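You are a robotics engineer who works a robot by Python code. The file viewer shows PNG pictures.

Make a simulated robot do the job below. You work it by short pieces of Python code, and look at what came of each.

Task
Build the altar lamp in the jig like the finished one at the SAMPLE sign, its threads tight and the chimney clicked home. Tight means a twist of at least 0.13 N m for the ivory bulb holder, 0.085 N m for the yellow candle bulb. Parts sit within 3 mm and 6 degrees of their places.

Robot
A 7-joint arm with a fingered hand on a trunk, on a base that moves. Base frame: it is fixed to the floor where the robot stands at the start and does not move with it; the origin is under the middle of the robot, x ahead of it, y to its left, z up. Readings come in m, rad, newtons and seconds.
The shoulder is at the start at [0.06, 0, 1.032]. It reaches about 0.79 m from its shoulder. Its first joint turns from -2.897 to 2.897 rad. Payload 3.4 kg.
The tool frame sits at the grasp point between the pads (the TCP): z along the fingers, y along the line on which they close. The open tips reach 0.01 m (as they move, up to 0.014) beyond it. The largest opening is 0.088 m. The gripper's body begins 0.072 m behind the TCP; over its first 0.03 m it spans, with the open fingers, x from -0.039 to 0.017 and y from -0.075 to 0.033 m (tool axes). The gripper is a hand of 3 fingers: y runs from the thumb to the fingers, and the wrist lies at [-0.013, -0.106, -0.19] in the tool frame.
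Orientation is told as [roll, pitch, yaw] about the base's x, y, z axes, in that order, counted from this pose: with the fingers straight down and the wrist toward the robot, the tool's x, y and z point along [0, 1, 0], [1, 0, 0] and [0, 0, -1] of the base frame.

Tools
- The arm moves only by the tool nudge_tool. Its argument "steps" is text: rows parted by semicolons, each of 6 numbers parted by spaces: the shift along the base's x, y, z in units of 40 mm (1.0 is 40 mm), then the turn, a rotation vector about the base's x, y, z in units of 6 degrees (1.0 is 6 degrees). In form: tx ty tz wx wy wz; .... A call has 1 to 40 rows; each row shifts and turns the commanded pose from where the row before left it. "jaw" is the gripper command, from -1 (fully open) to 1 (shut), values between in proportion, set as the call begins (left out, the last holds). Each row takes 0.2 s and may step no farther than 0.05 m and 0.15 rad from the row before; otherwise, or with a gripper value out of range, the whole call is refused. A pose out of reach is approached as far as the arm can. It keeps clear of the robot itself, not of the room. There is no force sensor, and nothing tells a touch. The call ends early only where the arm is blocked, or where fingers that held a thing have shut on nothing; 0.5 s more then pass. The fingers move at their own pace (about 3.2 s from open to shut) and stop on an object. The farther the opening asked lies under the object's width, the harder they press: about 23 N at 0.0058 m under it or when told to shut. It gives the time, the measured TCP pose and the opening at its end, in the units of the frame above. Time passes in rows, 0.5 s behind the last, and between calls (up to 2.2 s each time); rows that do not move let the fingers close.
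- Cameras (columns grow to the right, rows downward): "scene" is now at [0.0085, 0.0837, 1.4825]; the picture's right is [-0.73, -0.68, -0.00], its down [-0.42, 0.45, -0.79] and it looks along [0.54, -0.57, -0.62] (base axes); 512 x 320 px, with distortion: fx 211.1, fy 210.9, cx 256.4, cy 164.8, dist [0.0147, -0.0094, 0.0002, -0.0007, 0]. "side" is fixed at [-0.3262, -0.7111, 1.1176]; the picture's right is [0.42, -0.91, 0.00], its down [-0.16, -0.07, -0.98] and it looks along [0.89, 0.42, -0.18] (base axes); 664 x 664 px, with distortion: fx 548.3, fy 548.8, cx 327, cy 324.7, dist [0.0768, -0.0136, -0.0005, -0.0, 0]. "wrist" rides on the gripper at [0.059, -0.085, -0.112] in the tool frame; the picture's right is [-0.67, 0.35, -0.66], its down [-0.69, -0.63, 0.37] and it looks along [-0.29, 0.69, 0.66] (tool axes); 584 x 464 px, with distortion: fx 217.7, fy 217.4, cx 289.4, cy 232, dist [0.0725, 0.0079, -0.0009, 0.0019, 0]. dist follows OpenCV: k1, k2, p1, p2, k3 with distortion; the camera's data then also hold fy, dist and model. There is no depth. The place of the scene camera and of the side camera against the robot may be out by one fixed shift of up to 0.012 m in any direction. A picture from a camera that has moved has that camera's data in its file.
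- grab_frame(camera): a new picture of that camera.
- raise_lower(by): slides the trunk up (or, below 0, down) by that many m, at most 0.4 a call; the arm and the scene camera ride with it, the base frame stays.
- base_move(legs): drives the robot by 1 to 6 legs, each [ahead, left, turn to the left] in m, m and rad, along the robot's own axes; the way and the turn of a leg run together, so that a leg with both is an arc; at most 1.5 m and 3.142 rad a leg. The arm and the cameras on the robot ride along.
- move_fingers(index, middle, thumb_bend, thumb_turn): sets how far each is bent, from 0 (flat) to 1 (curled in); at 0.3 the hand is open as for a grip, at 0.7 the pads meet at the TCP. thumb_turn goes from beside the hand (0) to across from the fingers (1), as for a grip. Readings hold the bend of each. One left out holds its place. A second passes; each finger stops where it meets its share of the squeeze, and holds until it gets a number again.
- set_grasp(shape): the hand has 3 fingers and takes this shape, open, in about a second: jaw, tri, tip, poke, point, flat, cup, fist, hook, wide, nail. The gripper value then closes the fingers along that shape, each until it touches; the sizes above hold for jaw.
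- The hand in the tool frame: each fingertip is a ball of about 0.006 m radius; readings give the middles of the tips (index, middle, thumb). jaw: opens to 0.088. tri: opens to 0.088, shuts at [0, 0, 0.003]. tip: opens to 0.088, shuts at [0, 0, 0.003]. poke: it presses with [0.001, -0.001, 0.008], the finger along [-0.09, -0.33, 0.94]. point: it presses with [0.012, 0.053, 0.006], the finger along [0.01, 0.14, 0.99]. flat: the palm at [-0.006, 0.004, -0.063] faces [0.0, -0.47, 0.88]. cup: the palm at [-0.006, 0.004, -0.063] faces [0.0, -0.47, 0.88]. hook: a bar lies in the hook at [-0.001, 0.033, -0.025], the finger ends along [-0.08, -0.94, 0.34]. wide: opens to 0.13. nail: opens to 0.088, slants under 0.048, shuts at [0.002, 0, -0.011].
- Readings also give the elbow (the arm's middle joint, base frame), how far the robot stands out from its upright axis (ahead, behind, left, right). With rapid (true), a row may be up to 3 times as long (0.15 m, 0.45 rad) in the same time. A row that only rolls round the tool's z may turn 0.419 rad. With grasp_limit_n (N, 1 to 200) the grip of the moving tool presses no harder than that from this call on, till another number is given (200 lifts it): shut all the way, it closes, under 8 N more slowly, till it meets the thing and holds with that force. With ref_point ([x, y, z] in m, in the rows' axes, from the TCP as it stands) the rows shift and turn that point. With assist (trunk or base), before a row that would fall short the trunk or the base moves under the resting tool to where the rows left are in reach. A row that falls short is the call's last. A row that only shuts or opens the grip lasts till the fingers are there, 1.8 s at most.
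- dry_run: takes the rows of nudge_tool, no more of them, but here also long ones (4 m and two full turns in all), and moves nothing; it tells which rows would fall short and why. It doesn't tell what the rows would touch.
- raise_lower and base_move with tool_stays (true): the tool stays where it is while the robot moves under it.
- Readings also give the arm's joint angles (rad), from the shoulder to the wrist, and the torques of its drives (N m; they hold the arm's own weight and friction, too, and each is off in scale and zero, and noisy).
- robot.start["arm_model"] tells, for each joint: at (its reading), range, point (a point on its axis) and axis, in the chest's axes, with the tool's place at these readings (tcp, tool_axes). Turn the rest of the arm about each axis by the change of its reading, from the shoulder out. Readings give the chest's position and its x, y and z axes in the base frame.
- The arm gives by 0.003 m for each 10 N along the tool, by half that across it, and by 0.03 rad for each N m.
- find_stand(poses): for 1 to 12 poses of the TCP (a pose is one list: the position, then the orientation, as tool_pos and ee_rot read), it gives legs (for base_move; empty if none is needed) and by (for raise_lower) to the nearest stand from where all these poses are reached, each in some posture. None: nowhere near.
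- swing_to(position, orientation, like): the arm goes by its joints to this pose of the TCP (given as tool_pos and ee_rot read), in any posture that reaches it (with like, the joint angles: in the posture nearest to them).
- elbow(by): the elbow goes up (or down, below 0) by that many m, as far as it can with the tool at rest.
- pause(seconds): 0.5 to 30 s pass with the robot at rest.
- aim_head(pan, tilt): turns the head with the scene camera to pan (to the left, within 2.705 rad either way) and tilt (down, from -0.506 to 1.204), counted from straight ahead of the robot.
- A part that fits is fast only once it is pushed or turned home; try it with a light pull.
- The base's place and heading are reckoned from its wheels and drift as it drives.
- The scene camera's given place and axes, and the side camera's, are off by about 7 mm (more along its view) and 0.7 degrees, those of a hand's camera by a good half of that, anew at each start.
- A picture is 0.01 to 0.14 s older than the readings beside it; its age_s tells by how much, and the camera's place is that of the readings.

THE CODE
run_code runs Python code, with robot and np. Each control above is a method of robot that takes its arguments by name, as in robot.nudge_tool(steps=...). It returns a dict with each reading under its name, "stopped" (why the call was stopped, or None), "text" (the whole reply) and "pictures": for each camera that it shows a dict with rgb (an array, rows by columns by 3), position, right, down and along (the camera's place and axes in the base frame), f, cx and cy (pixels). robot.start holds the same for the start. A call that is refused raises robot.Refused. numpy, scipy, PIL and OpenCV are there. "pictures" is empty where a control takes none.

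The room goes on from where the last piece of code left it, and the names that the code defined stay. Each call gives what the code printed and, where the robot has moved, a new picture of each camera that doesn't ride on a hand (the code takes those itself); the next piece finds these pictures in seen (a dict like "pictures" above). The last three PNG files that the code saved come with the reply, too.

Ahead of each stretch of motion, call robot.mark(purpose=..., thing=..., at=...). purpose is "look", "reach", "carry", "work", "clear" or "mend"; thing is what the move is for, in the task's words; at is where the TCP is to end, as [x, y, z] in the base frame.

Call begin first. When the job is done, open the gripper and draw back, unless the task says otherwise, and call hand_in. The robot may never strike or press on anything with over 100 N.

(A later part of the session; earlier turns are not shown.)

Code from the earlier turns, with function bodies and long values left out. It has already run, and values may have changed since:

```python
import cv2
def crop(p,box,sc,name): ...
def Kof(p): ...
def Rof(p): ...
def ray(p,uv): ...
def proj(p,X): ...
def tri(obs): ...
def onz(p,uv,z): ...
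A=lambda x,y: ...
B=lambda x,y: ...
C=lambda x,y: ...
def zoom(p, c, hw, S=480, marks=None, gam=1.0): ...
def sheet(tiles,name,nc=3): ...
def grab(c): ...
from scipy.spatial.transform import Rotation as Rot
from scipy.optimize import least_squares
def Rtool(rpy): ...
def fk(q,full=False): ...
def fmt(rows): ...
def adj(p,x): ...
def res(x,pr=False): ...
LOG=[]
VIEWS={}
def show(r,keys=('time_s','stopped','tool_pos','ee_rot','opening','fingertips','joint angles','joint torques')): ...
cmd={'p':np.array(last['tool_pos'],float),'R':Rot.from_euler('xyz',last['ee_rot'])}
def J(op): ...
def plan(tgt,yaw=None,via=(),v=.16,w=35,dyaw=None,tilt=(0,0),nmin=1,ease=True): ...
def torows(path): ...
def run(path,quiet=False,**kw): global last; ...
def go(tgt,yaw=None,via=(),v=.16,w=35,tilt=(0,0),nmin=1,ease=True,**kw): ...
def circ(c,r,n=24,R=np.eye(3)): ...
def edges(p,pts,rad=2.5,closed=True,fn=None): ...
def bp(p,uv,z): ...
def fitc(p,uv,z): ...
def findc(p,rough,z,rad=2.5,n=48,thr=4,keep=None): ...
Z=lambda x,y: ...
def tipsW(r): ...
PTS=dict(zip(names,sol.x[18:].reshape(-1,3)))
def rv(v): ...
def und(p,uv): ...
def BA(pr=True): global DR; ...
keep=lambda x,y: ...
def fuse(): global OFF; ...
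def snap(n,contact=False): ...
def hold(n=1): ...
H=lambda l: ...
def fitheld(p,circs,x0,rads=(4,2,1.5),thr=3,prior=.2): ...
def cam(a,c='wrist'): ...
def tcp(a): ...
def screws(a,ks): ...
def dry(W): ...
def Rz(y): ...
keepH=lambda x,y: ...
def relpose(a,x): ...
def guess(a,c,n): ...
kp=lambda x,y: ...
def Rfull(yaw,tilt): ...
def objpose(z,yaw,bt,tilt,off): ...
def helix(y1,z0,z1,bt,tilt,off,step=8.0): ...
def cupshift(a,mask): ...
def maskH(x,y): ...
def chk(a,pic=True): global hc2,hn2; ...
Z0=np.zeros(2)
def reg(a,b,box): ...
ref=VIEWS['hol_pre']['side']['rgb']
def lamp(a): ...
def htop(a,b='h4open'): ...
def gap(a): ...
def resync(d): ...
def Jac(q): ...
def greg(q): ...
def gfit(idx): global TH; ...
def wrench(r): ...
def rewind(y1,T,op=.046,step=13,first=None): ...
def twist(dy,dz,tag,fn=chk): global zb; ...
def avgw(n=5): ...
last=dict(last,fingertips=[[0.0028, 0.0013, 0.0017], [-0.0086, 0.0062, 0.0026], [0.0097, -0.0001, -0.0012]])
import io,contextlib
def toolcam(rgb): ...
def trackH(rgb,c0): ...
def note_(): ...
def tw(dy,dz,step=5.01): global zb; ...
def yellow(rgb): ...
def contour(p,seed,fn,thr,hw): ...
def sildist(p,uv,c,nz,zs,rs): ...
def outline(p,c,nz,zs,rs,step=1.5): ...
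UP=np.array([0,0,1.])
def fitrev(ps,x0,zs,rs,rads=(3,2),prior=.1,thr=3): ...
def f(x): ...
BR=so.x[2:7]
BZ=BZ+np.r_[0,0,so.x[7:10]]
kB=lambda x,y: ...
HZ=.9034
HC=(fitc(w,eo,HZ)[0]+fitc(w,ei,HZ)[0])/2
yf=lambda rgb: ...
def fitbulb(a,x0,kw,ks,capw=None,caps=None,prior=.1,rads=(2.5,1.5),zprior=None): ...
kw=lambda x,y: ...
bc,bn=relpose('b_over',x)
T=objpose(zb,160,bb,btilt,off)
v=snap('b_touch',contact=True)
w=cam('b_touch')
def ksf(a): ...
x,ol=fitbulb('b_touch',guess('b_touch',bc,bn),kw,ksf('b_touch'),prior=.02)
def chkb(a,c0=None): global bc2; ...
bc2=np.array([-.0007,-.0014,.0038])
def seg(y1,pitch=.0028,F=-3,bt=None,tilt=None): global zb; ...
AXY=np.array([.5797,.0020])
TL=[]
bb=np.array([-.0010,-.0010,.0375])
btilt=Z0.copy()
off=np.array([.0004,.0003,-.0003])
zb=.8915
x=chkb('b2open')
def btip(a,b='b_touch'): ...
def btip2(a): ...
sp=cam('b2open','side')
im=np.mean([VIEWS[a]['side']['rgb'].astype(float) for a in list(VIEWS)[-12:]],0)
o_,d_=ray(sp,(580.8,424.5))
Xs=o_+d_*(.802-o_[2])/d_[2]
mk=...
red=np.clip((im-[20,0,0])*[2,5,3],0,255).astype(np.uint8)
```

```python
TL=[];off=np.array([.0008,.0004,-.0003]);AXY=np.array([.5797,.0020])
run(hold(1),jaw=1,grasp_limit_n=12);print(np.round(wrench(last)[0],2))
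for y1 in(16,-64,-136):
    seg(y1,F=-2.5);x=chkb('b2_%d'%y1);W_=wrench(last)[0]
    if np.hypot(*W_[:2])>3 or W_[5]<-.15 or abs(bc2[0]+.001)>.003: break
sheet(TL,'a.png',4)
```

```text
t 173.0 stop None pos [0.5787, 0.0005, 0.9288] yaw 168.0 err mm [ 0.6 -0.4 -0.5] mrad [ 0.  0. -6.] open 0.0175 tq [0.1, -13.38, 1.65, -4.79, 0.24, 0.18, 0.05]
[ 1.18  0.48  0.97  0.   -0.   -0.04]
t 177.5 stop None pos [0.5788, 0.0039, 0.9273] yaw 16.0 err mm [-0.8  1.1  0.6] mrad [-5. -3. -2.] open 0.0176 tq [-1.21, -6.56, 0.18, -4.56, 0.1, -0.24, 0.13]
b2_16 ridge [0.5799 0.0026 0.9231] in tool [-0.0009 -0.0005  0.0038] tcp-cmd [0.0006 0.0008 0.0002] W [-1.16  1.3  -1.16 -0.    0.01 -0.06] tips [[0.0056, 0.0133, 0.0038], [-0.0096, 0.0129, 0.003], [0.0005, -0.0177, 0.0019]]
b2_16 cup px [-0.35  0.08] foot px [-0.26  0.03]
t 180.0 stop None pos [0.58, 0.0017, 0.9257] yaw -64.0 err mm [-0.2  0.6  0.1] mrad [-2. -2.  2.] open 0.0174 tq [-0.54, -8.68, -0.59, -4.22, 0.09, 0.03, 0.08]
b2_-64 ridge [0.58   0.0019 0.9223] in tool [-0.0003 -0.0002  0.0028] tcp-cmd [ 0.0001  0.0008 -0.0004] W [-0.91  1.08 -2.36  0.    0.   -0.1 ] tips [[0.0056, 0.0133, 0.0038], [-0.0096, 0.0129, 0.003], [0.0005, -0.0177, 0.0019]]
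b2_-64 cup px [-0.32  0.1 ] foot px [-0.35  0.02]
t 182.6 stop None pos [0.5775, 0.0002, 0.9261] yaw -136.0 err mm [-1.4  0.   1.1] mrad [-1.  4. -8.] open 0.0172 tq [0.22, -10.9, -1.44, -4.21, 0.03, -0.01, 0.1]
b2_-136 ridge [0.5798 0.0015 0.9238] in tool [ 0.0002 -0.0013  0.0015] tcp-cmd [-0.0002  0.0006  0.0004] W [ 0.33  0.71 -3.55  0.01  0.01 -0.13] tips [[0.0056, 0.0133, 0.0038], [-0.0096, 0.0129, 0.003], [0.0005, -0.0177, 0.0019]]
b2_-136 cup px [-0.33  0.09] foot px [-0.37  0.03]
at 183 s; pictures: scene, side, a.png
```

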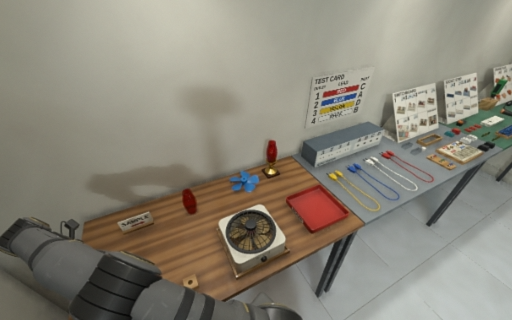

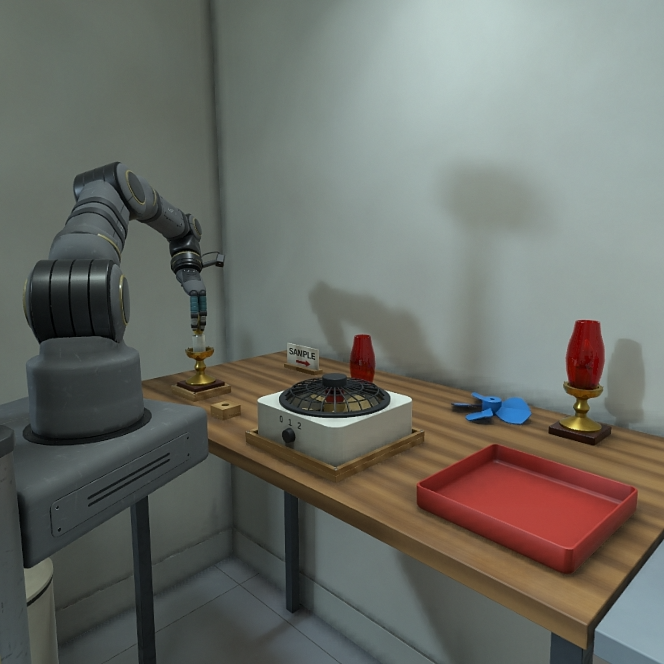

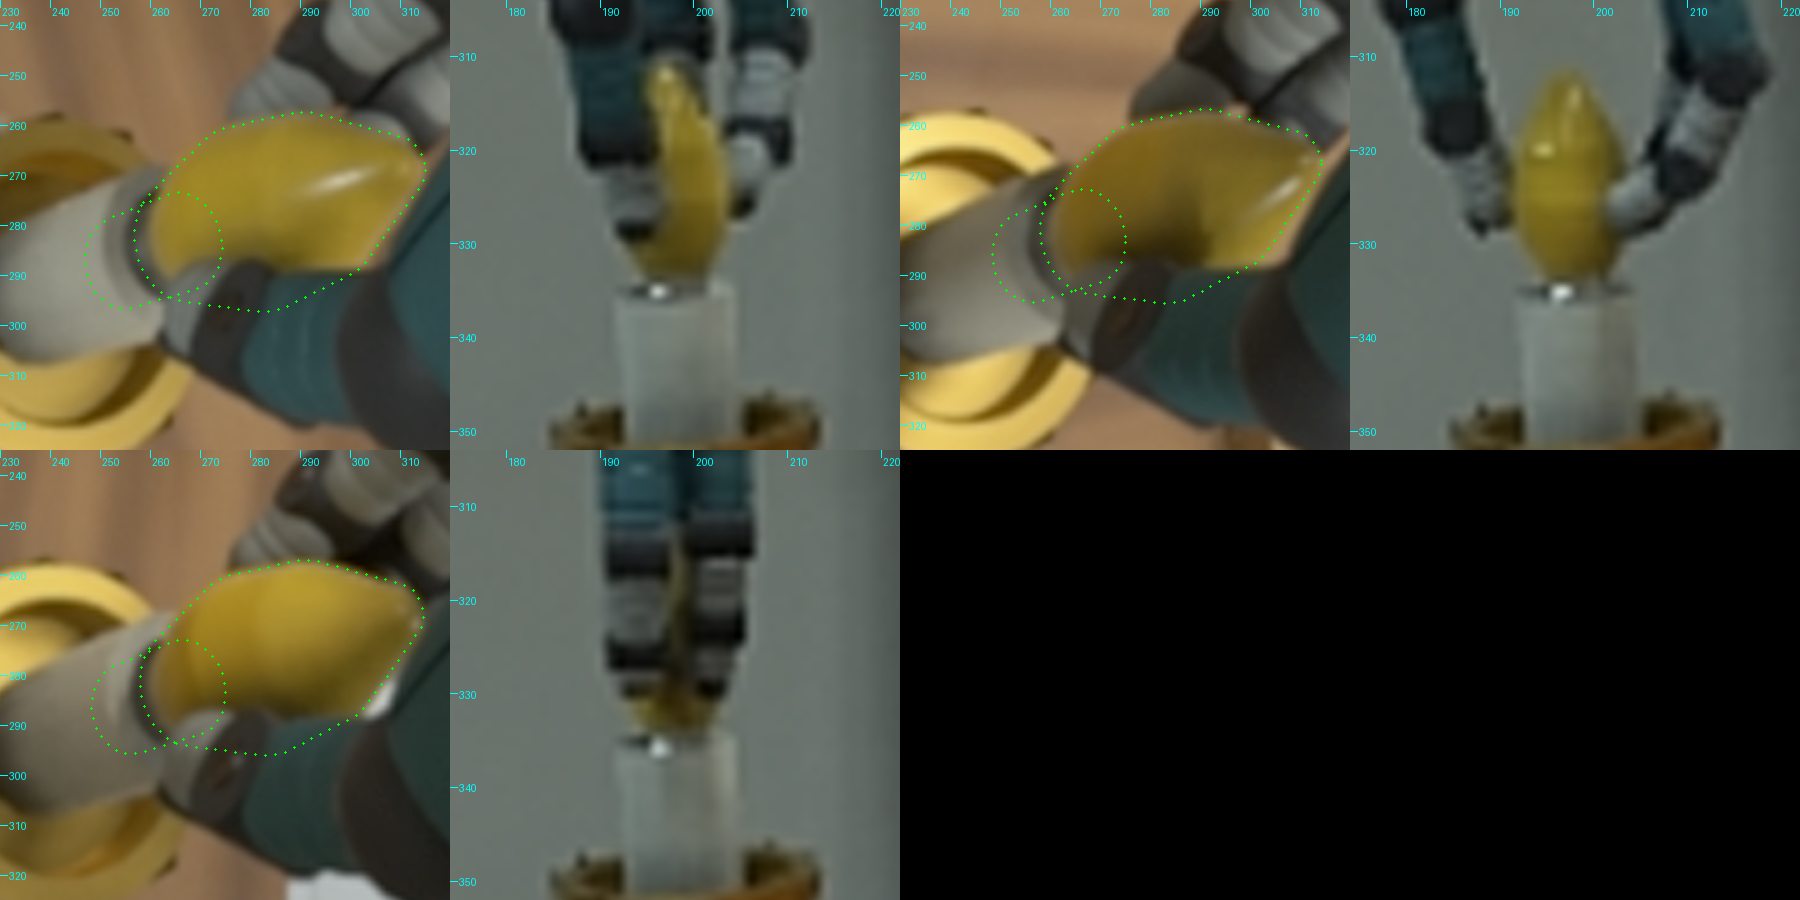

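```python
TL=[];zb=.8888;off=np.array([.0004,.0004,-.0003]);bb=np.array([-.0008,-.0008,.0372])
rewind(168,objpose(zb,168,bb,Z0,off),op=.042,step=14);bc2=np.array([-.0007,-.001,.0038]);x=chkb('b3open')
def bside(a,z0):
    s2=cam(a,'side')
    with contextlib.redirect_stdout(io.StringIO()):
        x=np.r_[AXY,z0]
        for rad in(1.5,1.2):
            y0=proj(s2,x)[0][1];o=outline(s2,x,UP,BZ,BR,.7);e,st=edges(s2,o,rad,fn=lambda r:(r[...,0]+r[...,1])/2-r[...,2]);e=e[(st>2)&((o[:,1]<y0-7)|((o[:,1]>y0+4)&(o[:,1]<y0+7)))]
            so=least_squares(lambda t:sildist(s2,e,x+[t[0]*.62,-t[0]*.78,t[1]],UP,BZ,BR+t[2])[0]*1e3,[0,0,0],loss='soft_l1',f_scale=.4,x_scale=.001);x=x+[so.x[0]*.62,-so.x[0]*.78,so.x[1]]
    return x
for a,z in[('b_touch',.927),('b2open',.9245),('b2_-64',.923),('b3open',.922)]: print(a,bside(a,z))
sheet(TL,'a.png',4)
```

```text
t 189.7 stop None pos [0.578, 0.0004, 0.925] yaw 168.0 err mm [-0.4 -0.6 -1.3] mrad [ 2. -1. -4.] open 0.042 tq [0.46, -13.2, 2.32, -3.96, 0.29, 0.35, 0.06]
b3open ridge [0.5791 0.0015 0.9218] in tool [-0.0008 -0.0004  0.0033] tcp-cmd [ 0.0002 -0.0002 -0.0013] W [ 0.23  0.04  0.78  0.01 -0.   -0.03] tips [[0.0048, 0.0275, 0.0029], [-0.0088, 0.0255, 0.003], [0.0002, -0.028, 0.0027]]
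b3open cup px [-0.31  0.07] foot px [-0.37  0.05]
b_touch [0.5799 0.0017 0.9272]
b2open [0.5799 0.0018 0.9252]
b2_-64 [0.5793 0.0025 0.9235]
b3open [0.5797 0.002  0.9228]
at 190 s; pictures: scene, side, a.png
```

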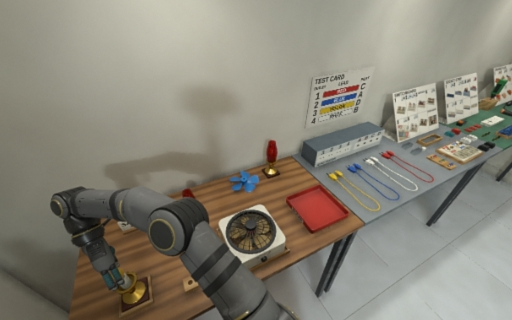

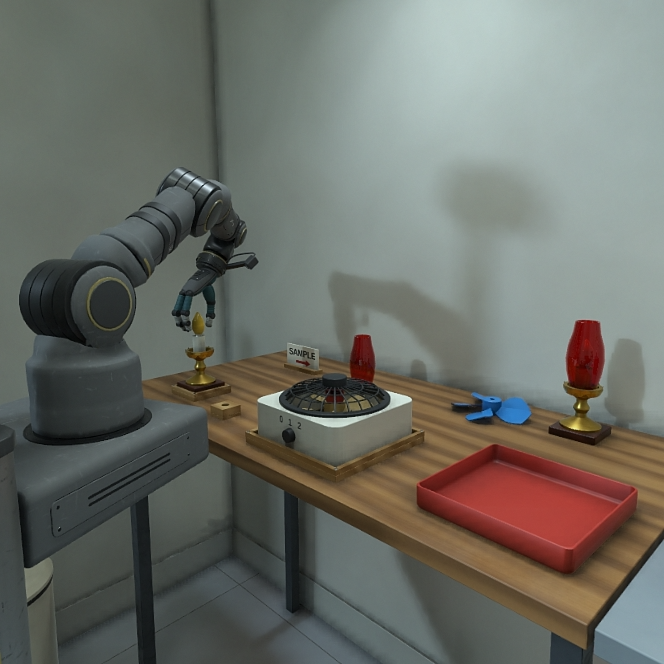

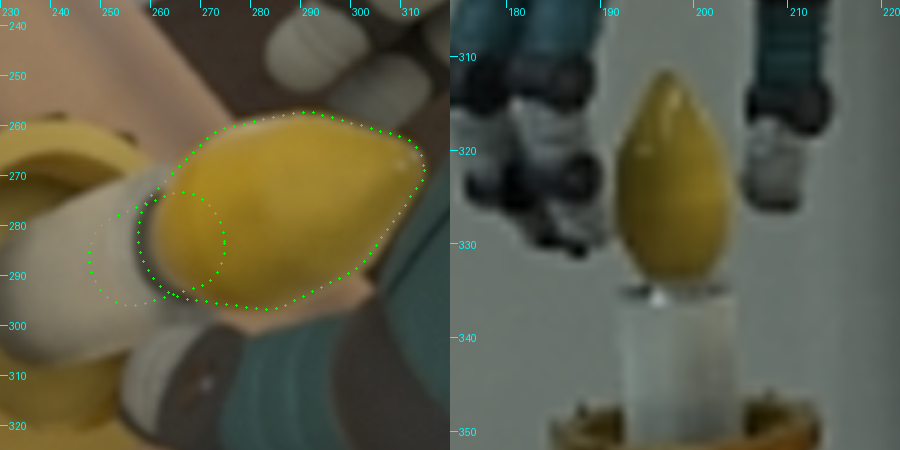

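```python
TL=[]
run(hold(1),jaw=1,grasp_limit_n=14);print(np.round(wrench(last)[0],2),last['fingertips'])
for y1 in(88,56,24,-8,-40,-72,-104,-136):
    seg(y1,F=-3);x=chkb('b3_%d'%y1);W_=wrench(last)[0]
    if np.hypot(*W_[:2])>3 or W_[5]<(-.135 if y1>-60 else -.17) or abs(bc2[0]+.0008)>.002 or last['fingertips'][2][0]<-.0018: break
sheet(TL[-8:],'a.png',4)
```

```text
t 191.8 stop None pos [0.5783, -0.0001, 0.9251] yaw 168.0 err mm [-0.1 -1.1 -1.2] mrad [ 2. -0. -5.] open 0.0185 tq [-0.57, -12.95, 2.69, -3.61, 0.5, 0.37, 0.03]
[-0.72  1.19  0.33 -0.   -0.    0.  ] [[0.005, 0.0135, 0.0032], [-0.0092, 0.0138, 0.0018], [-0.0001, -0.0168, 0.003]]
t 194.5 stop None pos [0.5776, 0.0029, 0.9244] yaw 88.0 err mm [-0.9  0.5  0.1] mrad [-4.  2. -5.] open 0.0188 tq [0.81, -9.45, 1.21, -4.43, 0.28, -0.46, 0.01]
b3_88 ridge [0.579  0.0026 0.9222] in tool [-0.0012  0.0003  0.0024] tcp-cmd [-0.0008 -0.0001  0.0002] W [ 1.81 -0.51 -0.96  0.   -0.01 -0.05] tips [[0.005, 0.0135, 0.0032], [-0.0086, 0.0153, 0.0029], [-0.0007, -0.0171, 0.0021]]
b3_88 cup px [-0.29  0.05] foot px [-0.21  0.07]
t 196.0 stop None pos [0.5769, 0.0033, 0.9239] yaw 56.0 err mm [-2.2  0.6  0.6] mrad [-3. -1. -4.] open 0.0193 tq [0.14, -6.99, -0.52, -3.72, -0.08, -0.42, 0.02]
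b3_56 ridge [0.5792 0.0034 0.9218] in tool [-0.001   0.0007  0.0021] tcp-cmd [-0.0011  0.0007  0.0006] W [ 0.91 -1.24 -3.21 -0.01 -0.01 -0.06] tips [[0.005, 0.0135, 0.0032], [-0.0096, 0.0142, 0.0032], [-0.0005, -0.0171, 0.0022]]
b3_56 cup px [-0.33  0.08] foot px [-0.29  0.05]
t 197.6 stop None pos [0.5774, 0.0038, 0.9232] yaw 24.0 err mm [-2.3  1.1  0.1] mrad [-3.  3. -6.] open 0.0191 tq [0.04, -6.68, -0.63, -4.17, -0.08, -0.26, 0.06]
b3_24 ridge [0.5798 0.0022 0.9204] in tool [-0.0018  0.0009  0.0032] tcp-cmd [-0.0015  0.0008  0.0005] W [-0.37 -0.89 -1.34 -0.    0.   -0.06] tips [[0.005, 0.0135, 0.0032], [-0.0096, 0.0142, 0.0032], [-0.0005, -0.0171, 0.0022]]
b3_24 cup px [-0.33  0.09] foot px [-0.31  0.04]
t 199.0 stop None pos [0.5785, 0.0044, 0.9234] yaw -8.0 err mm [-1.7  2.1  1.2] mrad [-4.  2. -3.] open 0.0194 tq [-0.29, -5.61, -0.7, -3.95, -0.1, 0.1, 0.1]
b3_-8 ridge [0.5806 0.0029 0.9216] in tool [-0.0014  0.0014  0.0017] tcp-cmd [-0.0008  0.0023  0.0011] W [ 0.25 -0.39 -3.54 -0.02 -0.   -0.11] tips [[0.005, 0.0135, 0.0032], [-0.0089, 0.0147, 0.0033], [-0.0003, -0.015, 0.0014]]
b3_-8 cup px [-0.33  0.08] foot px [-0.3   0.02]
t 200.5 stop None pos [0.5792, 0.0024, 0.9219] yaw -40.0 err mm [-1.2  0.7 -0.3] mrad [-3. -2. -3.] open 0.0191 tq [-0.02, -6.67, -1.1, -3.36, -0.01, 0.48, 0.06]
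b3_-40 ridge [0.5802 0.0021 0.9211] in tool [-0.0004  0.0004  0.0009] tcp-cmd [-0.0003  0.001  -0.0003] W [-1.32 -1.25 -3.29 -0.02  0.   -0.12] tips [[0.005, 0.0135, 0.0032], [-0.0091, 0.0141, 0.0034], [0.0014, -0.0168, 0.002]]
b3_-40 cup px [-0.24  0.1 ] foot px [-0.22  0.01]
t 202.1 stop None pos [0.5791, 0.0022, 0.9219] yaw -72.0 err mm [-1.2  1.1 -0.1] mrad [-4. -1. -6.] open 0.0193 tq [-0.08, -9.1, -1.25, -3.64, -0.2, 0.57, 0.02]
b3_-72 ridge [0.5793 0.0021 0.9213] in tool [-0.0006  0.0005  0.0008] tcp-cmd [-0.0006  0.0017  0.0001] W [-1.89 -0.96 -1.54 -0.01  0.   -0.06] tips [[0.005, 0.0135, 0.0032], [-0.0091, 0.0141, 0.0034], [0.0001, -0.017, 0.0027]]
b3_-72 cup px [-0.34  0.07] foot px [-0.3   0.01]
t 203.6 stop None pos [0.5786, 0.0012, 0.9222] yaw -104.0 err mm [-1.3  0.6  1. ] mrad [ 3.  3. -6.] open 0.0193 tq [-0.08, -9.64, -0.67, -3.04, 0.34, 0.65, 0.0]
b3_-104 ridge [0.5799 0.0018 0.9216] in tool [-0.0004  0.0002  0.0002] tcp-cmd [0.0004 0.0013 0.0006] W [-3.19  0.06 -4.09  0.01  0.02 -0.11] tips [[0.005, 0.0135, 0.0032], [-0.0079, 0.014, 0.0033], [0.0001, -0.017, 0.0027]]
b3_-104 cup px [-0.41  0.08] foot px [-0.29 -0.01]
at 204 s; pictures: scene, side, a.png
```

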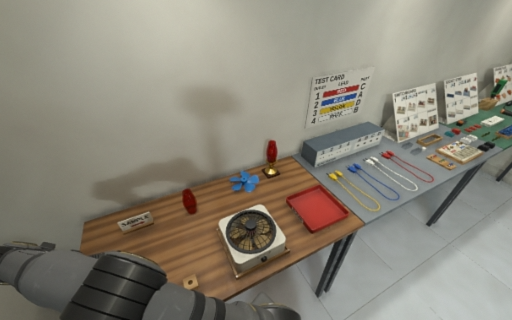

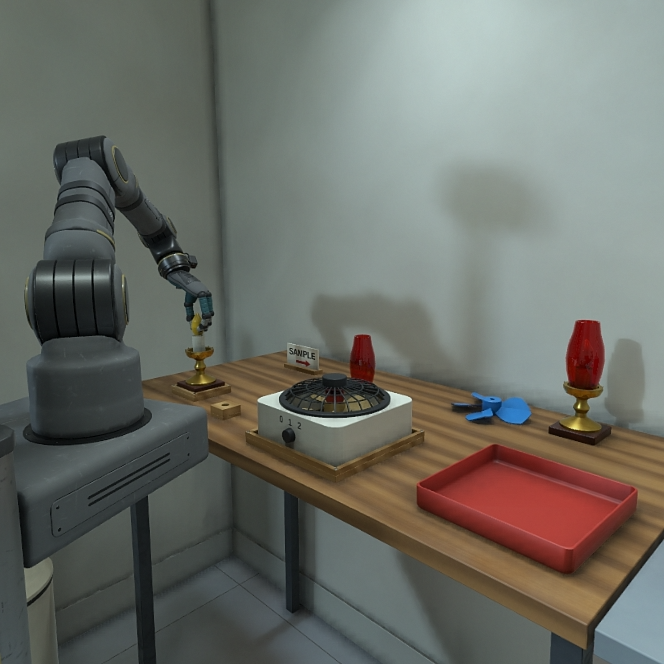

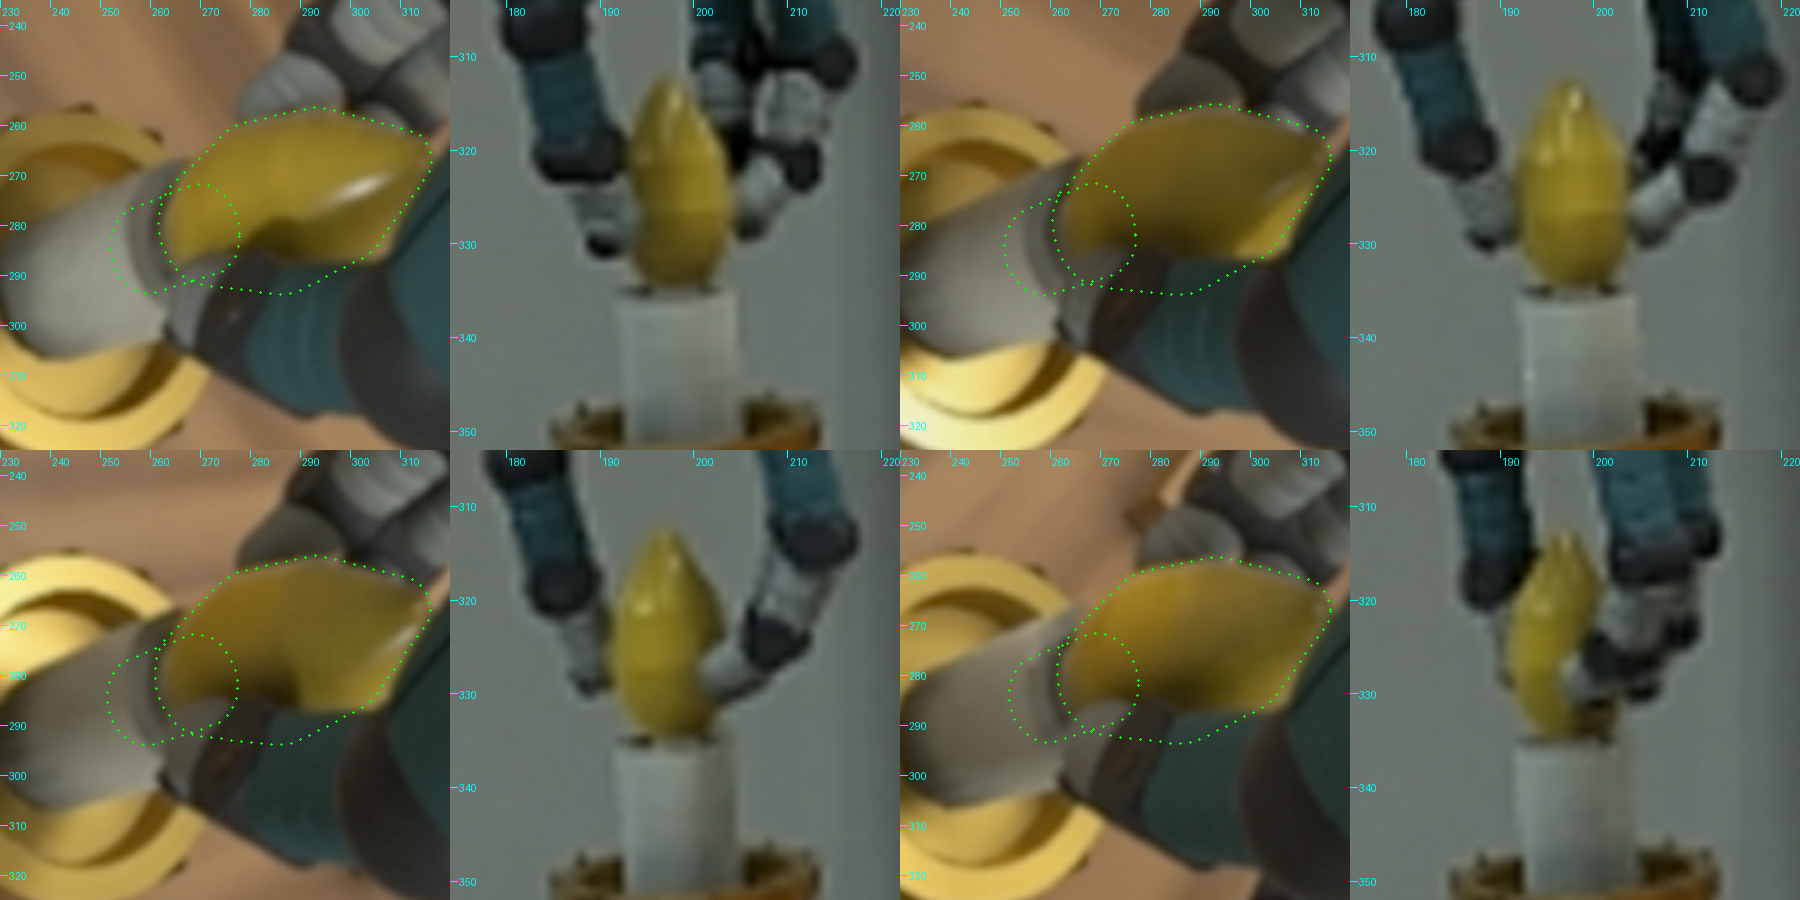

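```python
for a in['b3open','b3_88','b3_-8','b3_-40','b3_-72']: print(a,bside(a,.9215))
free=[i for i,(c,r) in enumerate(LOG) if r['opening']>.03 or r['time_s']<32 or 151<r['time_s']<154.2]
gfit(free)
for i,(c,r) in enumerate(LOG):
    if r['time_s']>120: W_,d,sg=wrench(r);print(r['time_s'],round(c['yaw']),'free' if i in free else '    ',np.round(W_,2),'d',np.round(d,2))
print(last['text'])
```

```text
b3open [0.5797 0.002  0.9228]
b3_88 [0.5793 0.0026 0.9222]
b3_-8 [0.5799 0.0017 0.9216]
b3_-40 [0.5796 0.0022 0.9217]
b3_-72 [0.5789 0.003  0.9212]
resid sd [0.3597 0.3407 0.179  0.2243 0.0418 0.0729 0.0275]
121.3 90 free [-0.01  0.22  0.09 -0.01 -0.01 -0.04] d [-0.21 -0.57  0.13  0.3   0.03 -0.07  0.04]
123.3 90      [ 0.98 -0.33  1.18 -0.01 -0.   -0.04] d [ 0.02 -0.88 -0.32 -0.64  0.06 -0.23  0.01]
124.3 82      [ 2.57 -1.84 -3.2   0.   -0.   -0.13] d [ 1.59  1.19 -1.3  -0.26 -0.33 -0.84 -0.02]
125.3 74      [ 2.82 -1.82 -4.31 -0.01 -0.01 -0.23] d [ 1.09  0.93 -1.74  0.3  -0.37 -1.06  0.04]
126.2 66      [ 2.96 -2.96 -4.67 -0.01 -0.01 -0.18] d [ 2.22  1.16 -1.74  0.59 -0.45 -1.16 -0.03]
131.2 66      [ 0.35 -1.87  0.24 -0.01 -0.01 -0.02] d [ 0.74 -0.68 -0.79  0.15 -0.24 -0.32 -0.03]
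132.6 72      [-0.82 -0.66  1.05 -0.01 -0.   -0.03] d [ 0.12 -0.65 -0.    0.13 -0.07  0.09  0.04]
133.8 72 free [-0.11  0.01  0.23 -0.   -0.   -0.03] d [-0.17 -0.18 -0.08 -0.03  0.01  0.    0.03]
135.5 86 free [ 0.23  0.2  -0.4  -0.    0.    0.04] d [-0.08  0.42  0.14 -0.27 -0.05 -0.   -0.03]
137.3 85      [-1.44  0.37  0.79 -0.01  0.   -0.02] d [-0.55 -0.22  0.46  0.22 -0.01  0.34  0.08]
138.3 75      [ 0.35 -0.63 -4.68 -0.01 -0.01 -0.1 ] d [ 0.24  1.25 -0.69  1.59 -0.4  -0.4   0.01]
139.4 65      [ 1.04 -0.74 -3.94 -0.   -0.01 -0.13] d [ 0.55  1.03 -0.77  1.15 -0.2  -0.51  0.02]
140.3 55      [ 1.87 -1.94 -5.79 -0.01 -0.01 -0.33] d [ 1.28  1.67 -1.63  1.45 -0.25 -0.93  0.12]
141.8 55 free [-0.21 -0.17  0.61 -0.    0.   -0.02] d [-0.21 -0.28 -0.25 -0.15 -0.01  0.01  0.02]
144.4 100 free [-0.14  0.19 -1.08  0.   -0.    0.  ] d [-0.13  0.36 -0.07  0.3  -0.04 -0.04 -0.  ]
146.1 100 free [ 0.15  0.2  -0.8   0.   -0.   -0.  ] d [-0.12  0.13 -0.18  0.24  0.04 -0.07 -0.01]
148.1 100      [-0.16 -0.59 -0.16 -0.01 -0.   -0.04] d [ 0.12 -0.25 -0.23  0.13 -0.1  -0.1   0.04]
151.6 160 free [-0.11  0.15 -0.58 -0.01 -0.    0.03] d [-0.23  0.    0.11  0.32 -0.05 -0.05 -0.02]
153.5 160 free [ 0.1  -0.14 -0.13  0.    0.    0.04] d [ 0.09  0.27 -0.11 -0.16 -0.02  0.01 -0.03]
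154.0 160 free [ 0.23 -0.05 -0.14  0.01 -0.   -0.01] d [ 0.28 -0.05 -0.01  0.11  0.01 -0.07 -0.  ]
154.6 160      [-0.64  1.39 -0.02  0.01  0.   -0.04] d [-0.28 -0.24  0.63  0.56  0.4  -0.04 -0.  ]
155.4 160      [-0.47  1.43 -3.81 -0.    0.    0.04] d [-1.    1.59 -0.09  0.9   0.12 -0.35 -0.08]
159.1 40      [-2.5  -1.28 -1.92 -0.01  0.   -0.06] d [-0.28  0.5  -0.57  1.92 -0.35  0.41  0.03]
164.4 -136      [-0.72  1.3  -3.47  0.02  0.01 -0.09] d [-0.25  1.43  0.62  0.5   0.66 -0.16 -0.02]
171.2 168 free [-0.42  0.13 -0.03 -0.01  0.    0.05] d [-0.42  0.4   0.18 -0.21 -0.01  0.11 -0.02]
173.0 168      [ 1.18  0.41  1.02  0.   -0.   -0.04] d [ 0.12 -0.67  0.11 -0.48  0.07 -0.19  0.01]
177.5 16      [-1.36  1.25 -0.83 -0.    0.01 -0.06] d [-1.19  0.6   0.38  0.32  0.1   0.29  0.08]
180.0 -64      [-0.9   1.1  -2.19  0.    0.   -0.1 ] d [-0.52  0.91  0.66  0.48  0.52 -0.03  0.04]
182.6 -136      [ 0.34  0.61 -3.55  0.01  0.01 -0.13] d [ 0.24  1.75  0.4   0.17  0.39 -0.36  0.05]
189.7 168 free [ 0.22 -0.03  0.83  0.01  0.   -0.03] d [ 0.48 -0.57  0.11  0.07  0.09 -0.    0.02]
191.8 168      [-0.73  1.12  0.38  0.   -0.   -0.  ] d [-0.55 -0.33  0.48  0.42  0.3   0.02 -0.01]
194.5 88      [ 1.75 -0.6  -0.66  0.   -0.01 -0.05] d [ 0.83 -0.57 -0.4   0.05 -0.09 -0.52 -0.03]
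196.0 56      [ 0.77 -1.32 -2.83 -0.01 -0.01 -0.06] d [ 0.16  0.25 -1.32  0.91 -0.32 -0.31 -0.02]
197.6 24      [-0.59 -0.95 -0.95 -0.    0.   -0.06] d [ 0.06  0.37 -0.67  0.64 -0.12  0.23  0.02]
199.0 -8      [ 0.12 -0.39 -3.21 -0.02 -0.   -0.11] d [-0.27  1.8  -0.27  0.93  0.02  0.36  0.05]
200.5 -40      [-1.37 -1.21 -3.04 -0.01  0.   -0.13] d [ 0.    1.88 -0.34  1.42  0.31  0.51  0.02]
202.1 -72      [-1.86 -0.95 -1.38 -0.01  0.   -0.06] d [-0.06  1.03 -0.04  1.03  0.25  0.46 -0.02]
203.6 -104      [-3.14  0.02 -4.    0.01  0.02 -0.11] d [-0.06  1.97  0.91  1.52  0.8   0.42 -0.04]
time_s: 203.6
tool_pos: [0.5786, 0.0012, 0.9222]
ee_rot: [-0.004, 0.002, -1.821]
opening: 0.0193
shape: jaw
bend: [0.63, 0.63, 0.6, 1.0]
fingertips: [[0.005, 0.0135, 0.0032], [-0.0079, 0.014, 0.0033], [0.0001, -0.017, 0.0027]]
joint angles: [-0.738, 0.71, -0.312, 1.312, -0.271, 1.583, 2.332]
joint torques: [-0.08, -9.64, -0.67, -3.04, 0.34, 0.65, 0.0]
elbow: [0.3265, -0.0183, 1.2093]
joints allow a turn about the tool's z of: [1.047, -1.92]
trunk travel left (down, up): [-0.505, 0.085]
robot x, y, heading: [0.1111, -0.1413, 0.003]
stands out: [0.569, 0.258, 0.308, 0.26]
chest position: [0.1121, -0.1426, 1.0321]
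chest axes: [[1.0, 0.0004, 0.0], [-0.0004, 1.0, -0.0009], [0.0, 0.0009, 1.0]]
head pan, tilt: [-0.819, 0.667]
at 204 s; pictures: none, as the robot has not moved
```

```python
TL=[];off=off+[-.0007,.0002,0]
seg(-136,F=-3);x=chkb('b3_-136');print(wrench(last)[1])
sheet(TL,'a.png',4)
```

```text
t 205.2 stop None pos [0.5786, 0.0023, 0.923] yaw -136.0 err mm [-1.4  2.   1.6] mrad [-3.  4. -1.] open 0.0186 tq [-0.76, -11.66, -0.61, -4.33, 0.51, 0.47, 0.11]
b3_-136 ridge [0.5797 0.0022 0.9236] in tool [-0.0007 -0.0008 -0.0012] tcp-cmd [-0.0004  0.0009  0.0011] W [-1.66  2.41 -1.88  0.01  0.01 -0.23] tips [[0.0054, 0.0124, 0.0023], [-0.0077, 0.0148, 0.0026], [-0.0013, -0.0166, 0.0022]]
b3_-136 cup px [-0.49  0.05] foot px [-0.35 -0.01]
[-0.7376  1.0284  1.0412  0.0949  0.8648  0.1194  0.065 ]
at 205 s; pictures: scene, side, a.png
```

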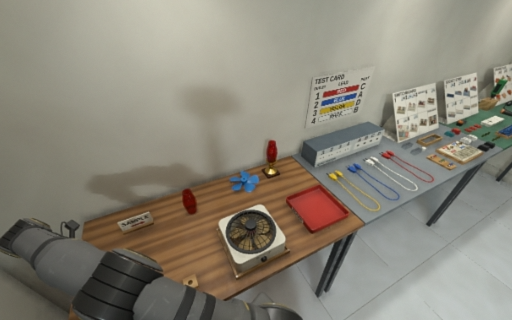

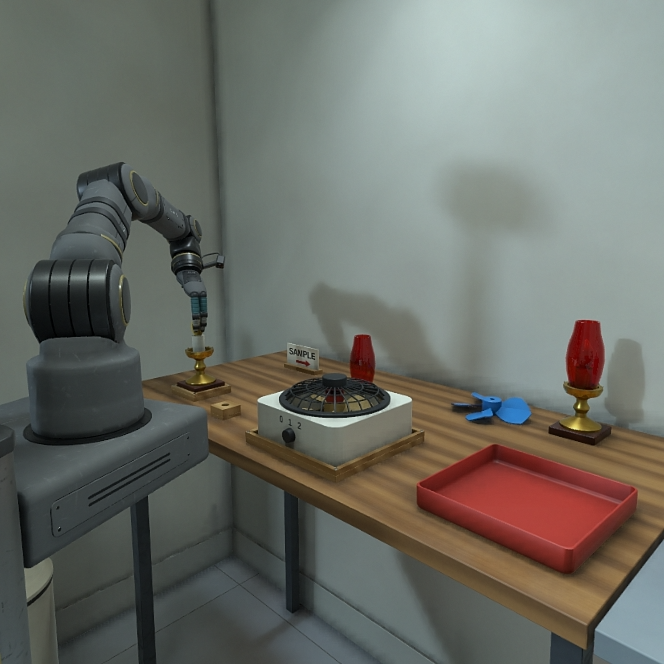

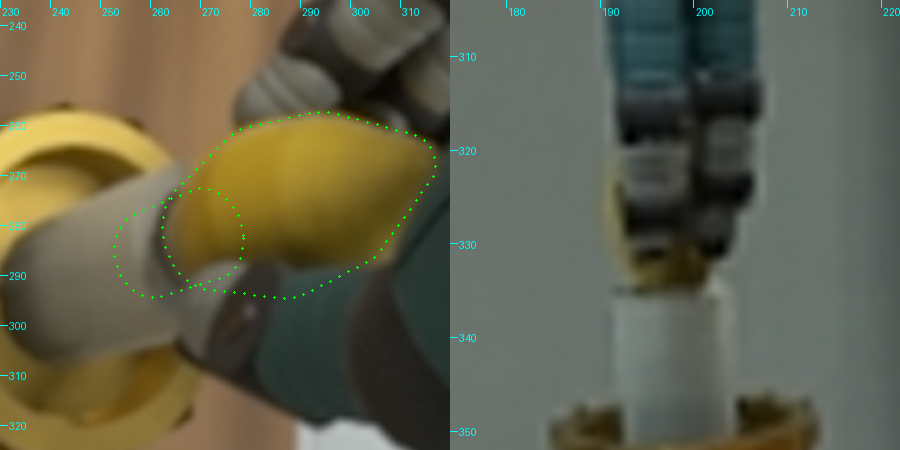

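```python
TL=[];off=np.array([-.0005,.0010,-.0002]);AXY=np.array([.5797,.0021]);bb=np.array([.0002,-.0005,.0368]);zb=.9205-.0335
rewind(44,objpose(zb,44,bb,Z0,off),op=.042,step=14);bc2=np.array([0,-.0005,.003]);x=chkb('b4open')
print(bside('b4open',.9207))
sheet(TL,'a.png',4)
```

```text
t 210.3 stop None pos [0.5811, 0.0026, 0.9242] yaw 44.0 err mm [0.4 1.3 0.2] mrad [-3. -1. -2.] open 0.041 tq [-0.38, -6.46, 0.55, -4.84, 0.16, -0.15, 0.08]
b4open ridge [0.5797 0.0024 0.9193] in tool [ 0.0007 -0.0005  0.0051] tcp-cmd [-0.0002  0.0009  0.0004] W [-0.23  0.24  0.   -0.    0.   -0.02] tips [[0.0054, 0.0273, 0.0027], [-0.0097, 0.0273, 0.0043], [-0.0006, -0.028, 0.0031]]
b4open cup px [-0.25  0.1 ] foot px [-0.2   0.04]
[0.58   0.0018 0.9196]
at 210 s; pictures: scene, side, a.png
```

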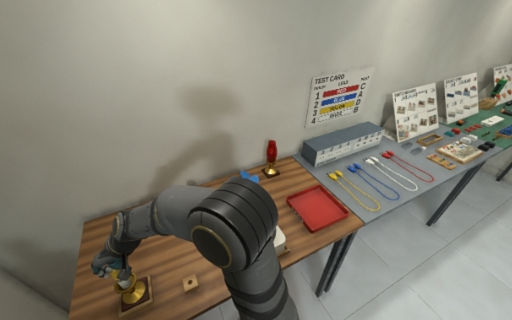

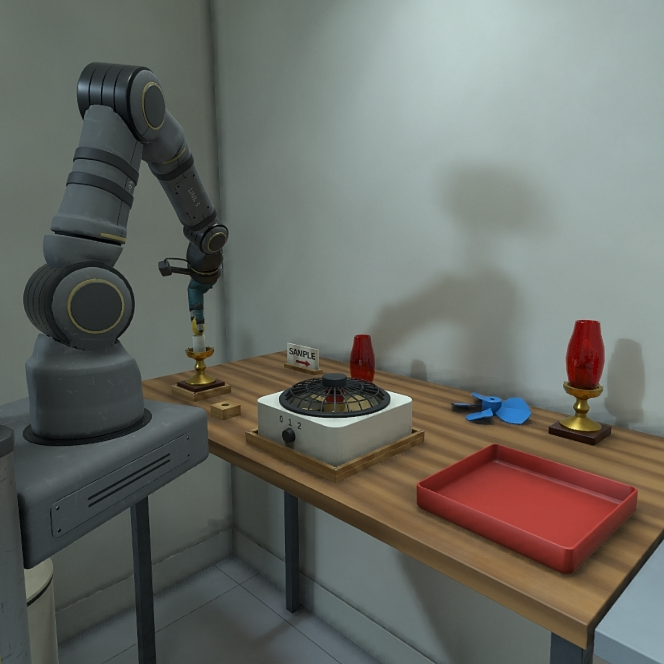

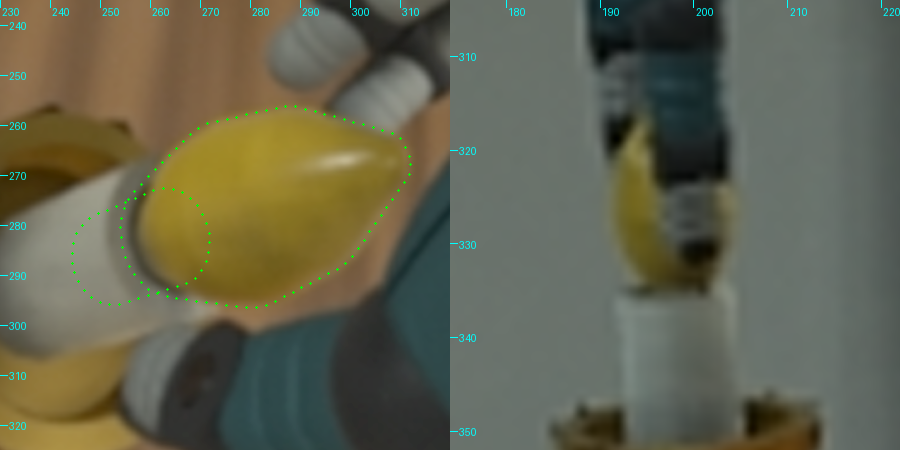

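```python
hb=bb.copy();REC=[]
run(hold(1),jaw=1,grasp_limit_n=20);note_()
for i in range(5):
    W_=tw(8,.0018 if i==0 else .0003,step=4.01)
    if np.hypot(*W_[:2])>2.8 or W_[5]<-.21: break
run(hold(1),jaw=J(.044));note_()
TL=[]
for y,r,a,b in REC:
    print(y,reg(ref,b,(183,353,217,371)).round(2),'bulb px',reg(REC[0][2],a,(298,260,312,274)).round(2));TL.append(zoom(a,(280,278),40,400))
sheet(TL,'a.png',4)
```

```text
t 212.2 stop None pos [0.5811, 0.0021, 0.9241] yaw 44.0 err mm [0.4 0.8 0.1] mrad [-5. -1. -2.] open 0.0173 tq [-0.6, -6.54, 0.84, -5.1, 0.27, -0.21, 0.1]
  yaw 44.0 t 212.2 W [ 0.15  0.93  0.31  0.    0.   -0.03] d7 0.05 [[0.0051, 0.0152, 0.0025], [-0.0086, 0.0122, 0.0029], [-0.0005, -0.0172, 0.0018]] 0.0173
  yaw 36.0 t 213.2 W [-0.47  0.29 -2.39 -0.01 -0.01 -0.09] d7 0.07 [[0.0067, 0.0142, 0.0032], [-0.0093, 0.0134, 0.0026], [-0.0014, -0.0172, 0.0023]] 0.0162
  yaw 28.0 t 214.2 W [ 0.2   0.48 -2.16 -0.   -0.01 -0.14] d7 0.11 [[0.0067, 0.0142, 0.0032], [-0.0093, 0.0134, 0.0026], [-0.0032, -0.0166, 0.0025]] 0.016
  yaw 20.0 t 215.1 W [-1.52  1.85 -2.67  0.01  0.01 -0.14] d7 0.15 [[0.0067, 0.0142, 0.0032], [-0.0091, 0.012, 0.0032], [-0.0023, -0.0174, 0.0012]] 0.0165
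  yaw 12.0 t 216.3 W [-1.86  3.86 -2.96 -0.    0.01 -0.31] d7 0.35 [[0.0051, 0.0138, 0.0032], [-0.0091, 0.012, 0.0032], [-0.0025, -0.0155, 0.001]] 0.0162
t 217.7 stop None pos [0.5795, 0.0026, 0.9221] yaw 12.0 err mm [-1.2  1.6  0.8] mrad [-2. -0. -6.] open 0.0435 tq [0.15, -7.27, -0.19, -4.75, -0.03, -0.43, 0.06]
  yaw 12.0 t 217.7 W [-0.19 -0.26  0.02 -0.    0.   -0.03] d7 0.02 [[0.0046, 0.0273, 0.003], [-0.0097, 0.0283, 0.0028], [-0.0003, -0.0291, 0.0016]] 0.0435
44.0 [-0.25  0.09] bulb px [ 0. -0.]
36.0 [-0.25  0.1 ] bulb px [1.27 1.08]
28.0 [-0.23  0.09] bulb px [1.02 0.92]
20.0 [-0.25  0.08] bulb px [-0.19  1.75]
12.0 [-0.29  0.07] bulb px [2.39 0.69]
12.0 [-0.24  0.09] bulb px [2.08 2.67]
at 218 s; pictures: scene, side, a.png
```

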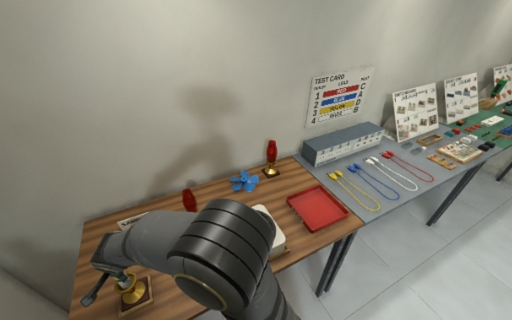

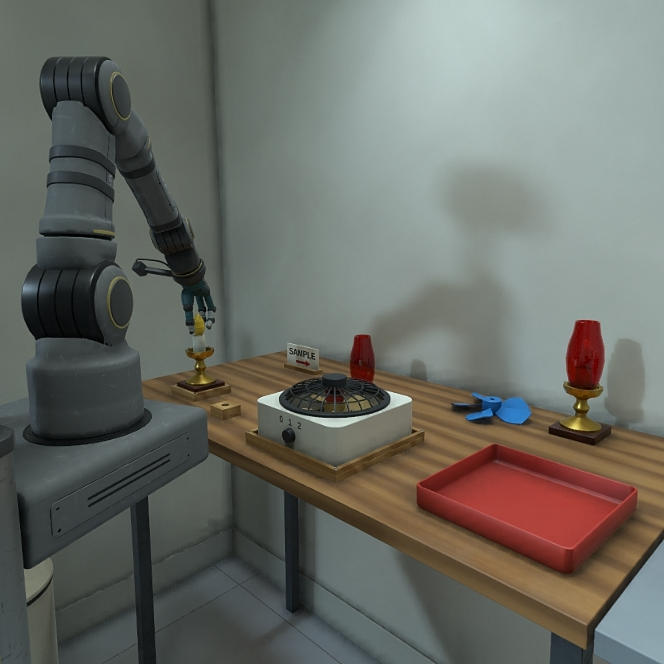

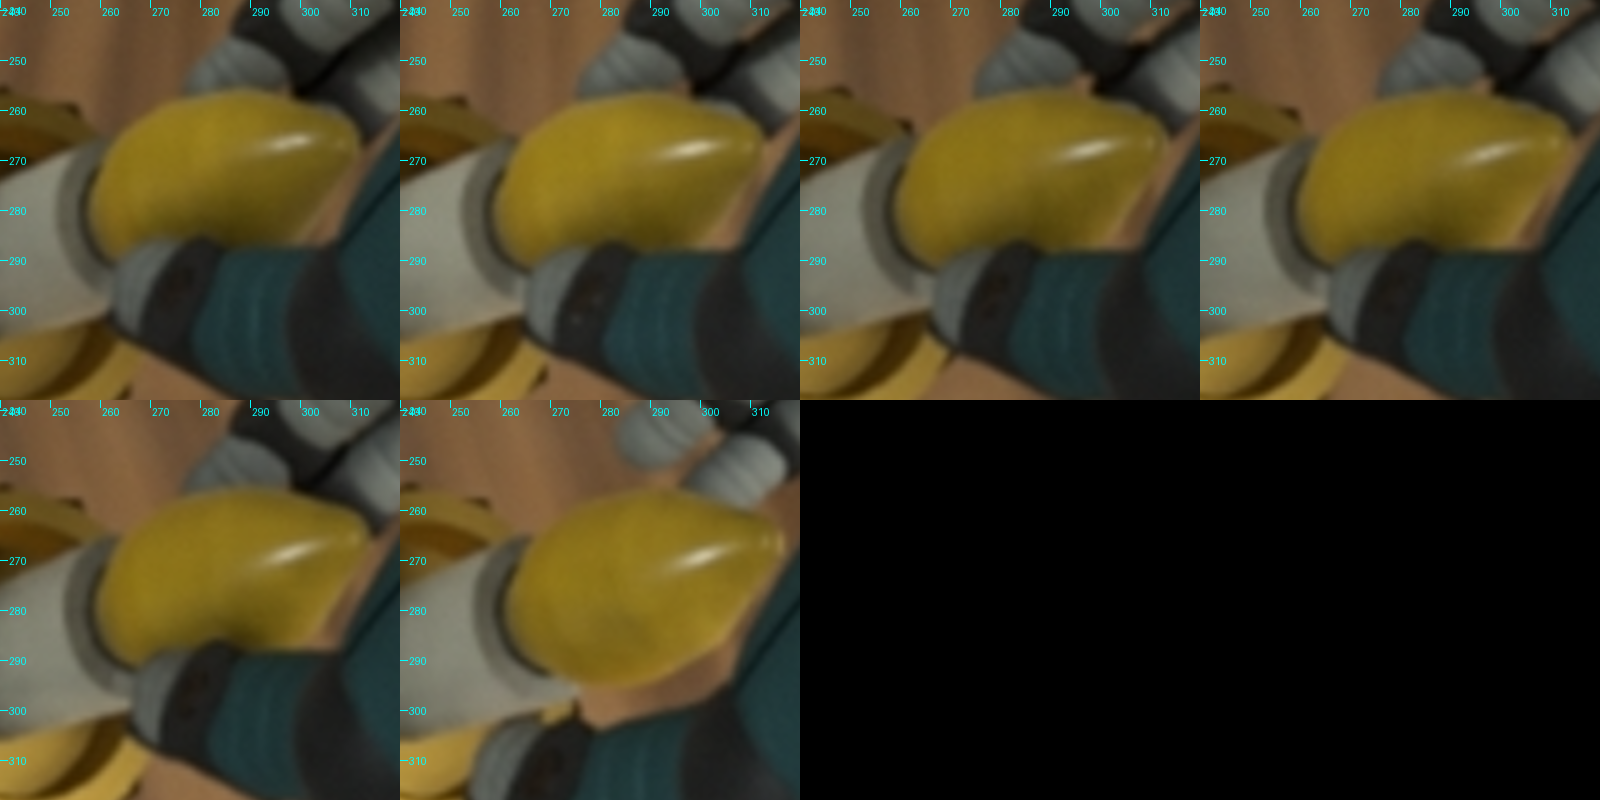

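```python
resync([-.0005,.0011,.0004])
robot.mark(purpose='reach',thing='red chimney',at=[.7394,-.2999,.879])
P=cmd['p'].copy()
pa=plan([.7400,-.2987,.925],-15,via=[P+[0,0,.085],P+[.005,-.01,.085],[.74,-.2987,1.01]],v=.17,w=36)
r=robot.dry_run(steps=fmt(torows(pa)[0]));print(r['text']);print(np.array([np.r_[a[0],a[1]] for a in pa]))
assert 'fall short' not in r['text']
assert all(np.hypot(*(a[0]-P)[:2])<.008 or a[0][2]>.968 or np.hypot(*(a[0]-P)[:2])>.2 for a in pa)
run(pa,jaw=J(.06));v=snap('c_pre',contact=True);w=cam('c_pre');lamp('c_pre');print(bside('c_pre',.920))
cz=np.array([.781,.791,.806,.830,.850,.872,.896]);cr=np.array([.0205,.0205,.024,.0265,.025,.0195,.0176]);cxy=PTS['chim top'][:2].copy()
eC=findc(w,proj(w,circ(PTS['chim top'],.0176)),.896,rad=3,keep=lambda x,y:y<305)
CV=[('c_pre','wrist',lambda x,y:y<303 or x<238),('cup_pre','wrist',lambda x,y:x>3),('stand','wrist',lambda x,y:True),('b4open','side',lambda x,y:y<376),('cup_at','wrist',lambda x,y:x>3 and y>3)]
def outl2(p,c,nz,zs,rs,step=2):
    R=Rot.align_vectors([nz],[[0,0,1]])[0].as_matrix();us=[proj(p,circ(c+nz*z,r,72,R)) for z,r in zip(zs,rs)]
    lo=np.concatenate(us).min(0)-3;hi=np.concatenate(us).max(0)+3;k=10;m=np.zeros(((hi-lo)[::-1]*k).astype(int),np.uint8)
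    for a,b in zip(us[:-1],us[1:]): cv2.fillConvexPoly(m,cv2.convexHull(np.round((np.r_[a,b]-lo)*k).astype(np.int32)),1)
    return max(cv2.findContours(m,cv2.RETR_EXTERNAL,cv2.CHAIN_APPROX_NONE)[0],key=len)[:,0][::int(step*k)]/k+lo
for it in range(2):
    BV=[]
    for a,c,kp in CV[:4]:
        p=cam(a,c);o=outl2(p,np.r_[cxy,0],UP,cz,cr,4 if a=='cup_pre' else 2);e,st=edges(p,o,(4 if a=='cup_pre' else 2.5) if it==0 else 2,fn=lambda r:100*(r[...,0]-r[...,1])/(r[...,0]+r[...,1]+20));BV.append((p,e[(st>2)&np.array([kp(*q) for q in o])],o.mean(0),np.ptp(o,axis=0).max()*.6))
    def f(x):
        out=[]
        for i,(p,e,u,_) in enumerate(BV):
            dd,k=sildist(p,e+x[16+2*i:18+2*i],np.r_[x[:2],0],UP,x[2:9],x[9:16]);out.append(dd/k*p['f']/.5)
        return np.r_[np.concatenate(out),(x[2:9]-[.781,.791,.806,.830,.850,.872,.896])/np.array([.0002,.002,.002,.002,.002,.002,.0003]),(x[9:16]-cr)/.002,x[16:]/.3]
    so=least_squares(f,np.r_[cxy,cz,cr,np.zeros(8)],loss='soft_l1',x_scale=np.r_[[.001]*16,[1]*8]);cxy,cz,cr=so.x[:2],so.x[2:9],so.x[9:16];print(so.x,np.median(np.abs(so.fun))*.5)
sheet([zoom(p,u,h,450,e) for p,e,u,h in BV]+[zoom(v['side'],(199,350),50,450)],'a.png',3)
```

```text
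every row is in reach
fingertips at the last pose, as now bent (base frame): [[0.767, -0.301, 0.922], [0.764, -0.316, 0.922], [0.712, -0.291, 0.923]]
[[  0.5803   0.002    0.9328  11.2731]
 [  0.5815  -0.0002   0.9548   9.8192]
 [  0.5898  -0.016    0.9802   7.7423]
 [  0.6036  -0.042    0.9915   5.6654]
 [  0.6183  -0.0698   0.9959   3.5885]
 [  0.6332  -0.0978   0.9971   1.5115]
 [  0.6481  -0.1258   0.9964  -0.5654]
 [  0.6629  -0.1538   0.9941  -2.6423]
 [  0.6777  -0.1816   0.9904  -4.7192]
 [  0.6924  -0.2092   0.9851  -6.7962]
 [  0.7069  -0.2365   0.9777  -8.8731]
 [  0.7209  -0.2629   0.9672 -10.95  ]
 [  0.7337  -0.2868   0.9509 -13.0269]
 [  0.7393  -0.2973   0.9343 -14.3769]
 [  0.74    -0.2987   0.925  -15.    ]]
t 221.5 stop None pos [0.7395, -0.3006, 0.9237] yaw -15.0 err mm [-0.5 -1.9 -1.3] mrad [ -6.   3. -10.] open 0.0577 tq [-0.31, -12.78, -0.72, -5.16, 0.03, -0.47, 0.06]
c_pre fused [ 0.74   -0.3001  0.9238] tool-cmd [-0.5 -1.9 -1.3] cam-cmd [ 0.6 -0.9 -1.2] OFF [ 0.6 -0.7  0.4]
c_pre cup px [-0.23  0.08] foot px [-0.22 -0.  ]
[0.5797 0.0021 0.9204]
circle [ 0.7385 -0.3004  0.896 ] r 0.0174 res mm 0.06 37
[ 0.7381 -0.2996  0.7813  0.7913  0.8084  0.8309  0.8499  0.8716  0.8966
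  0.0199  0.0171  0.0243  0.027   0.026   0.0198  0.0171 -0.0754  0.0445
 -2.0297  0.042   0.1174  0.1008 -0.0052 -0.3713] 0.24060468222638381
[ 0.738  -0.2995  0.7812  0.7916  0.8104  0.8301  0.8512  0.8715  0.8968
  0.0201  0.0168  0.0247  0.027   0.026   0.0197  0.017  -0.1761  0.0397
 -1.379   0.0222  0.0807  0.0452 -0.0802 -0.5623] 0.2029307411597756
at 221 s; pictures: scene, side, a.png
```

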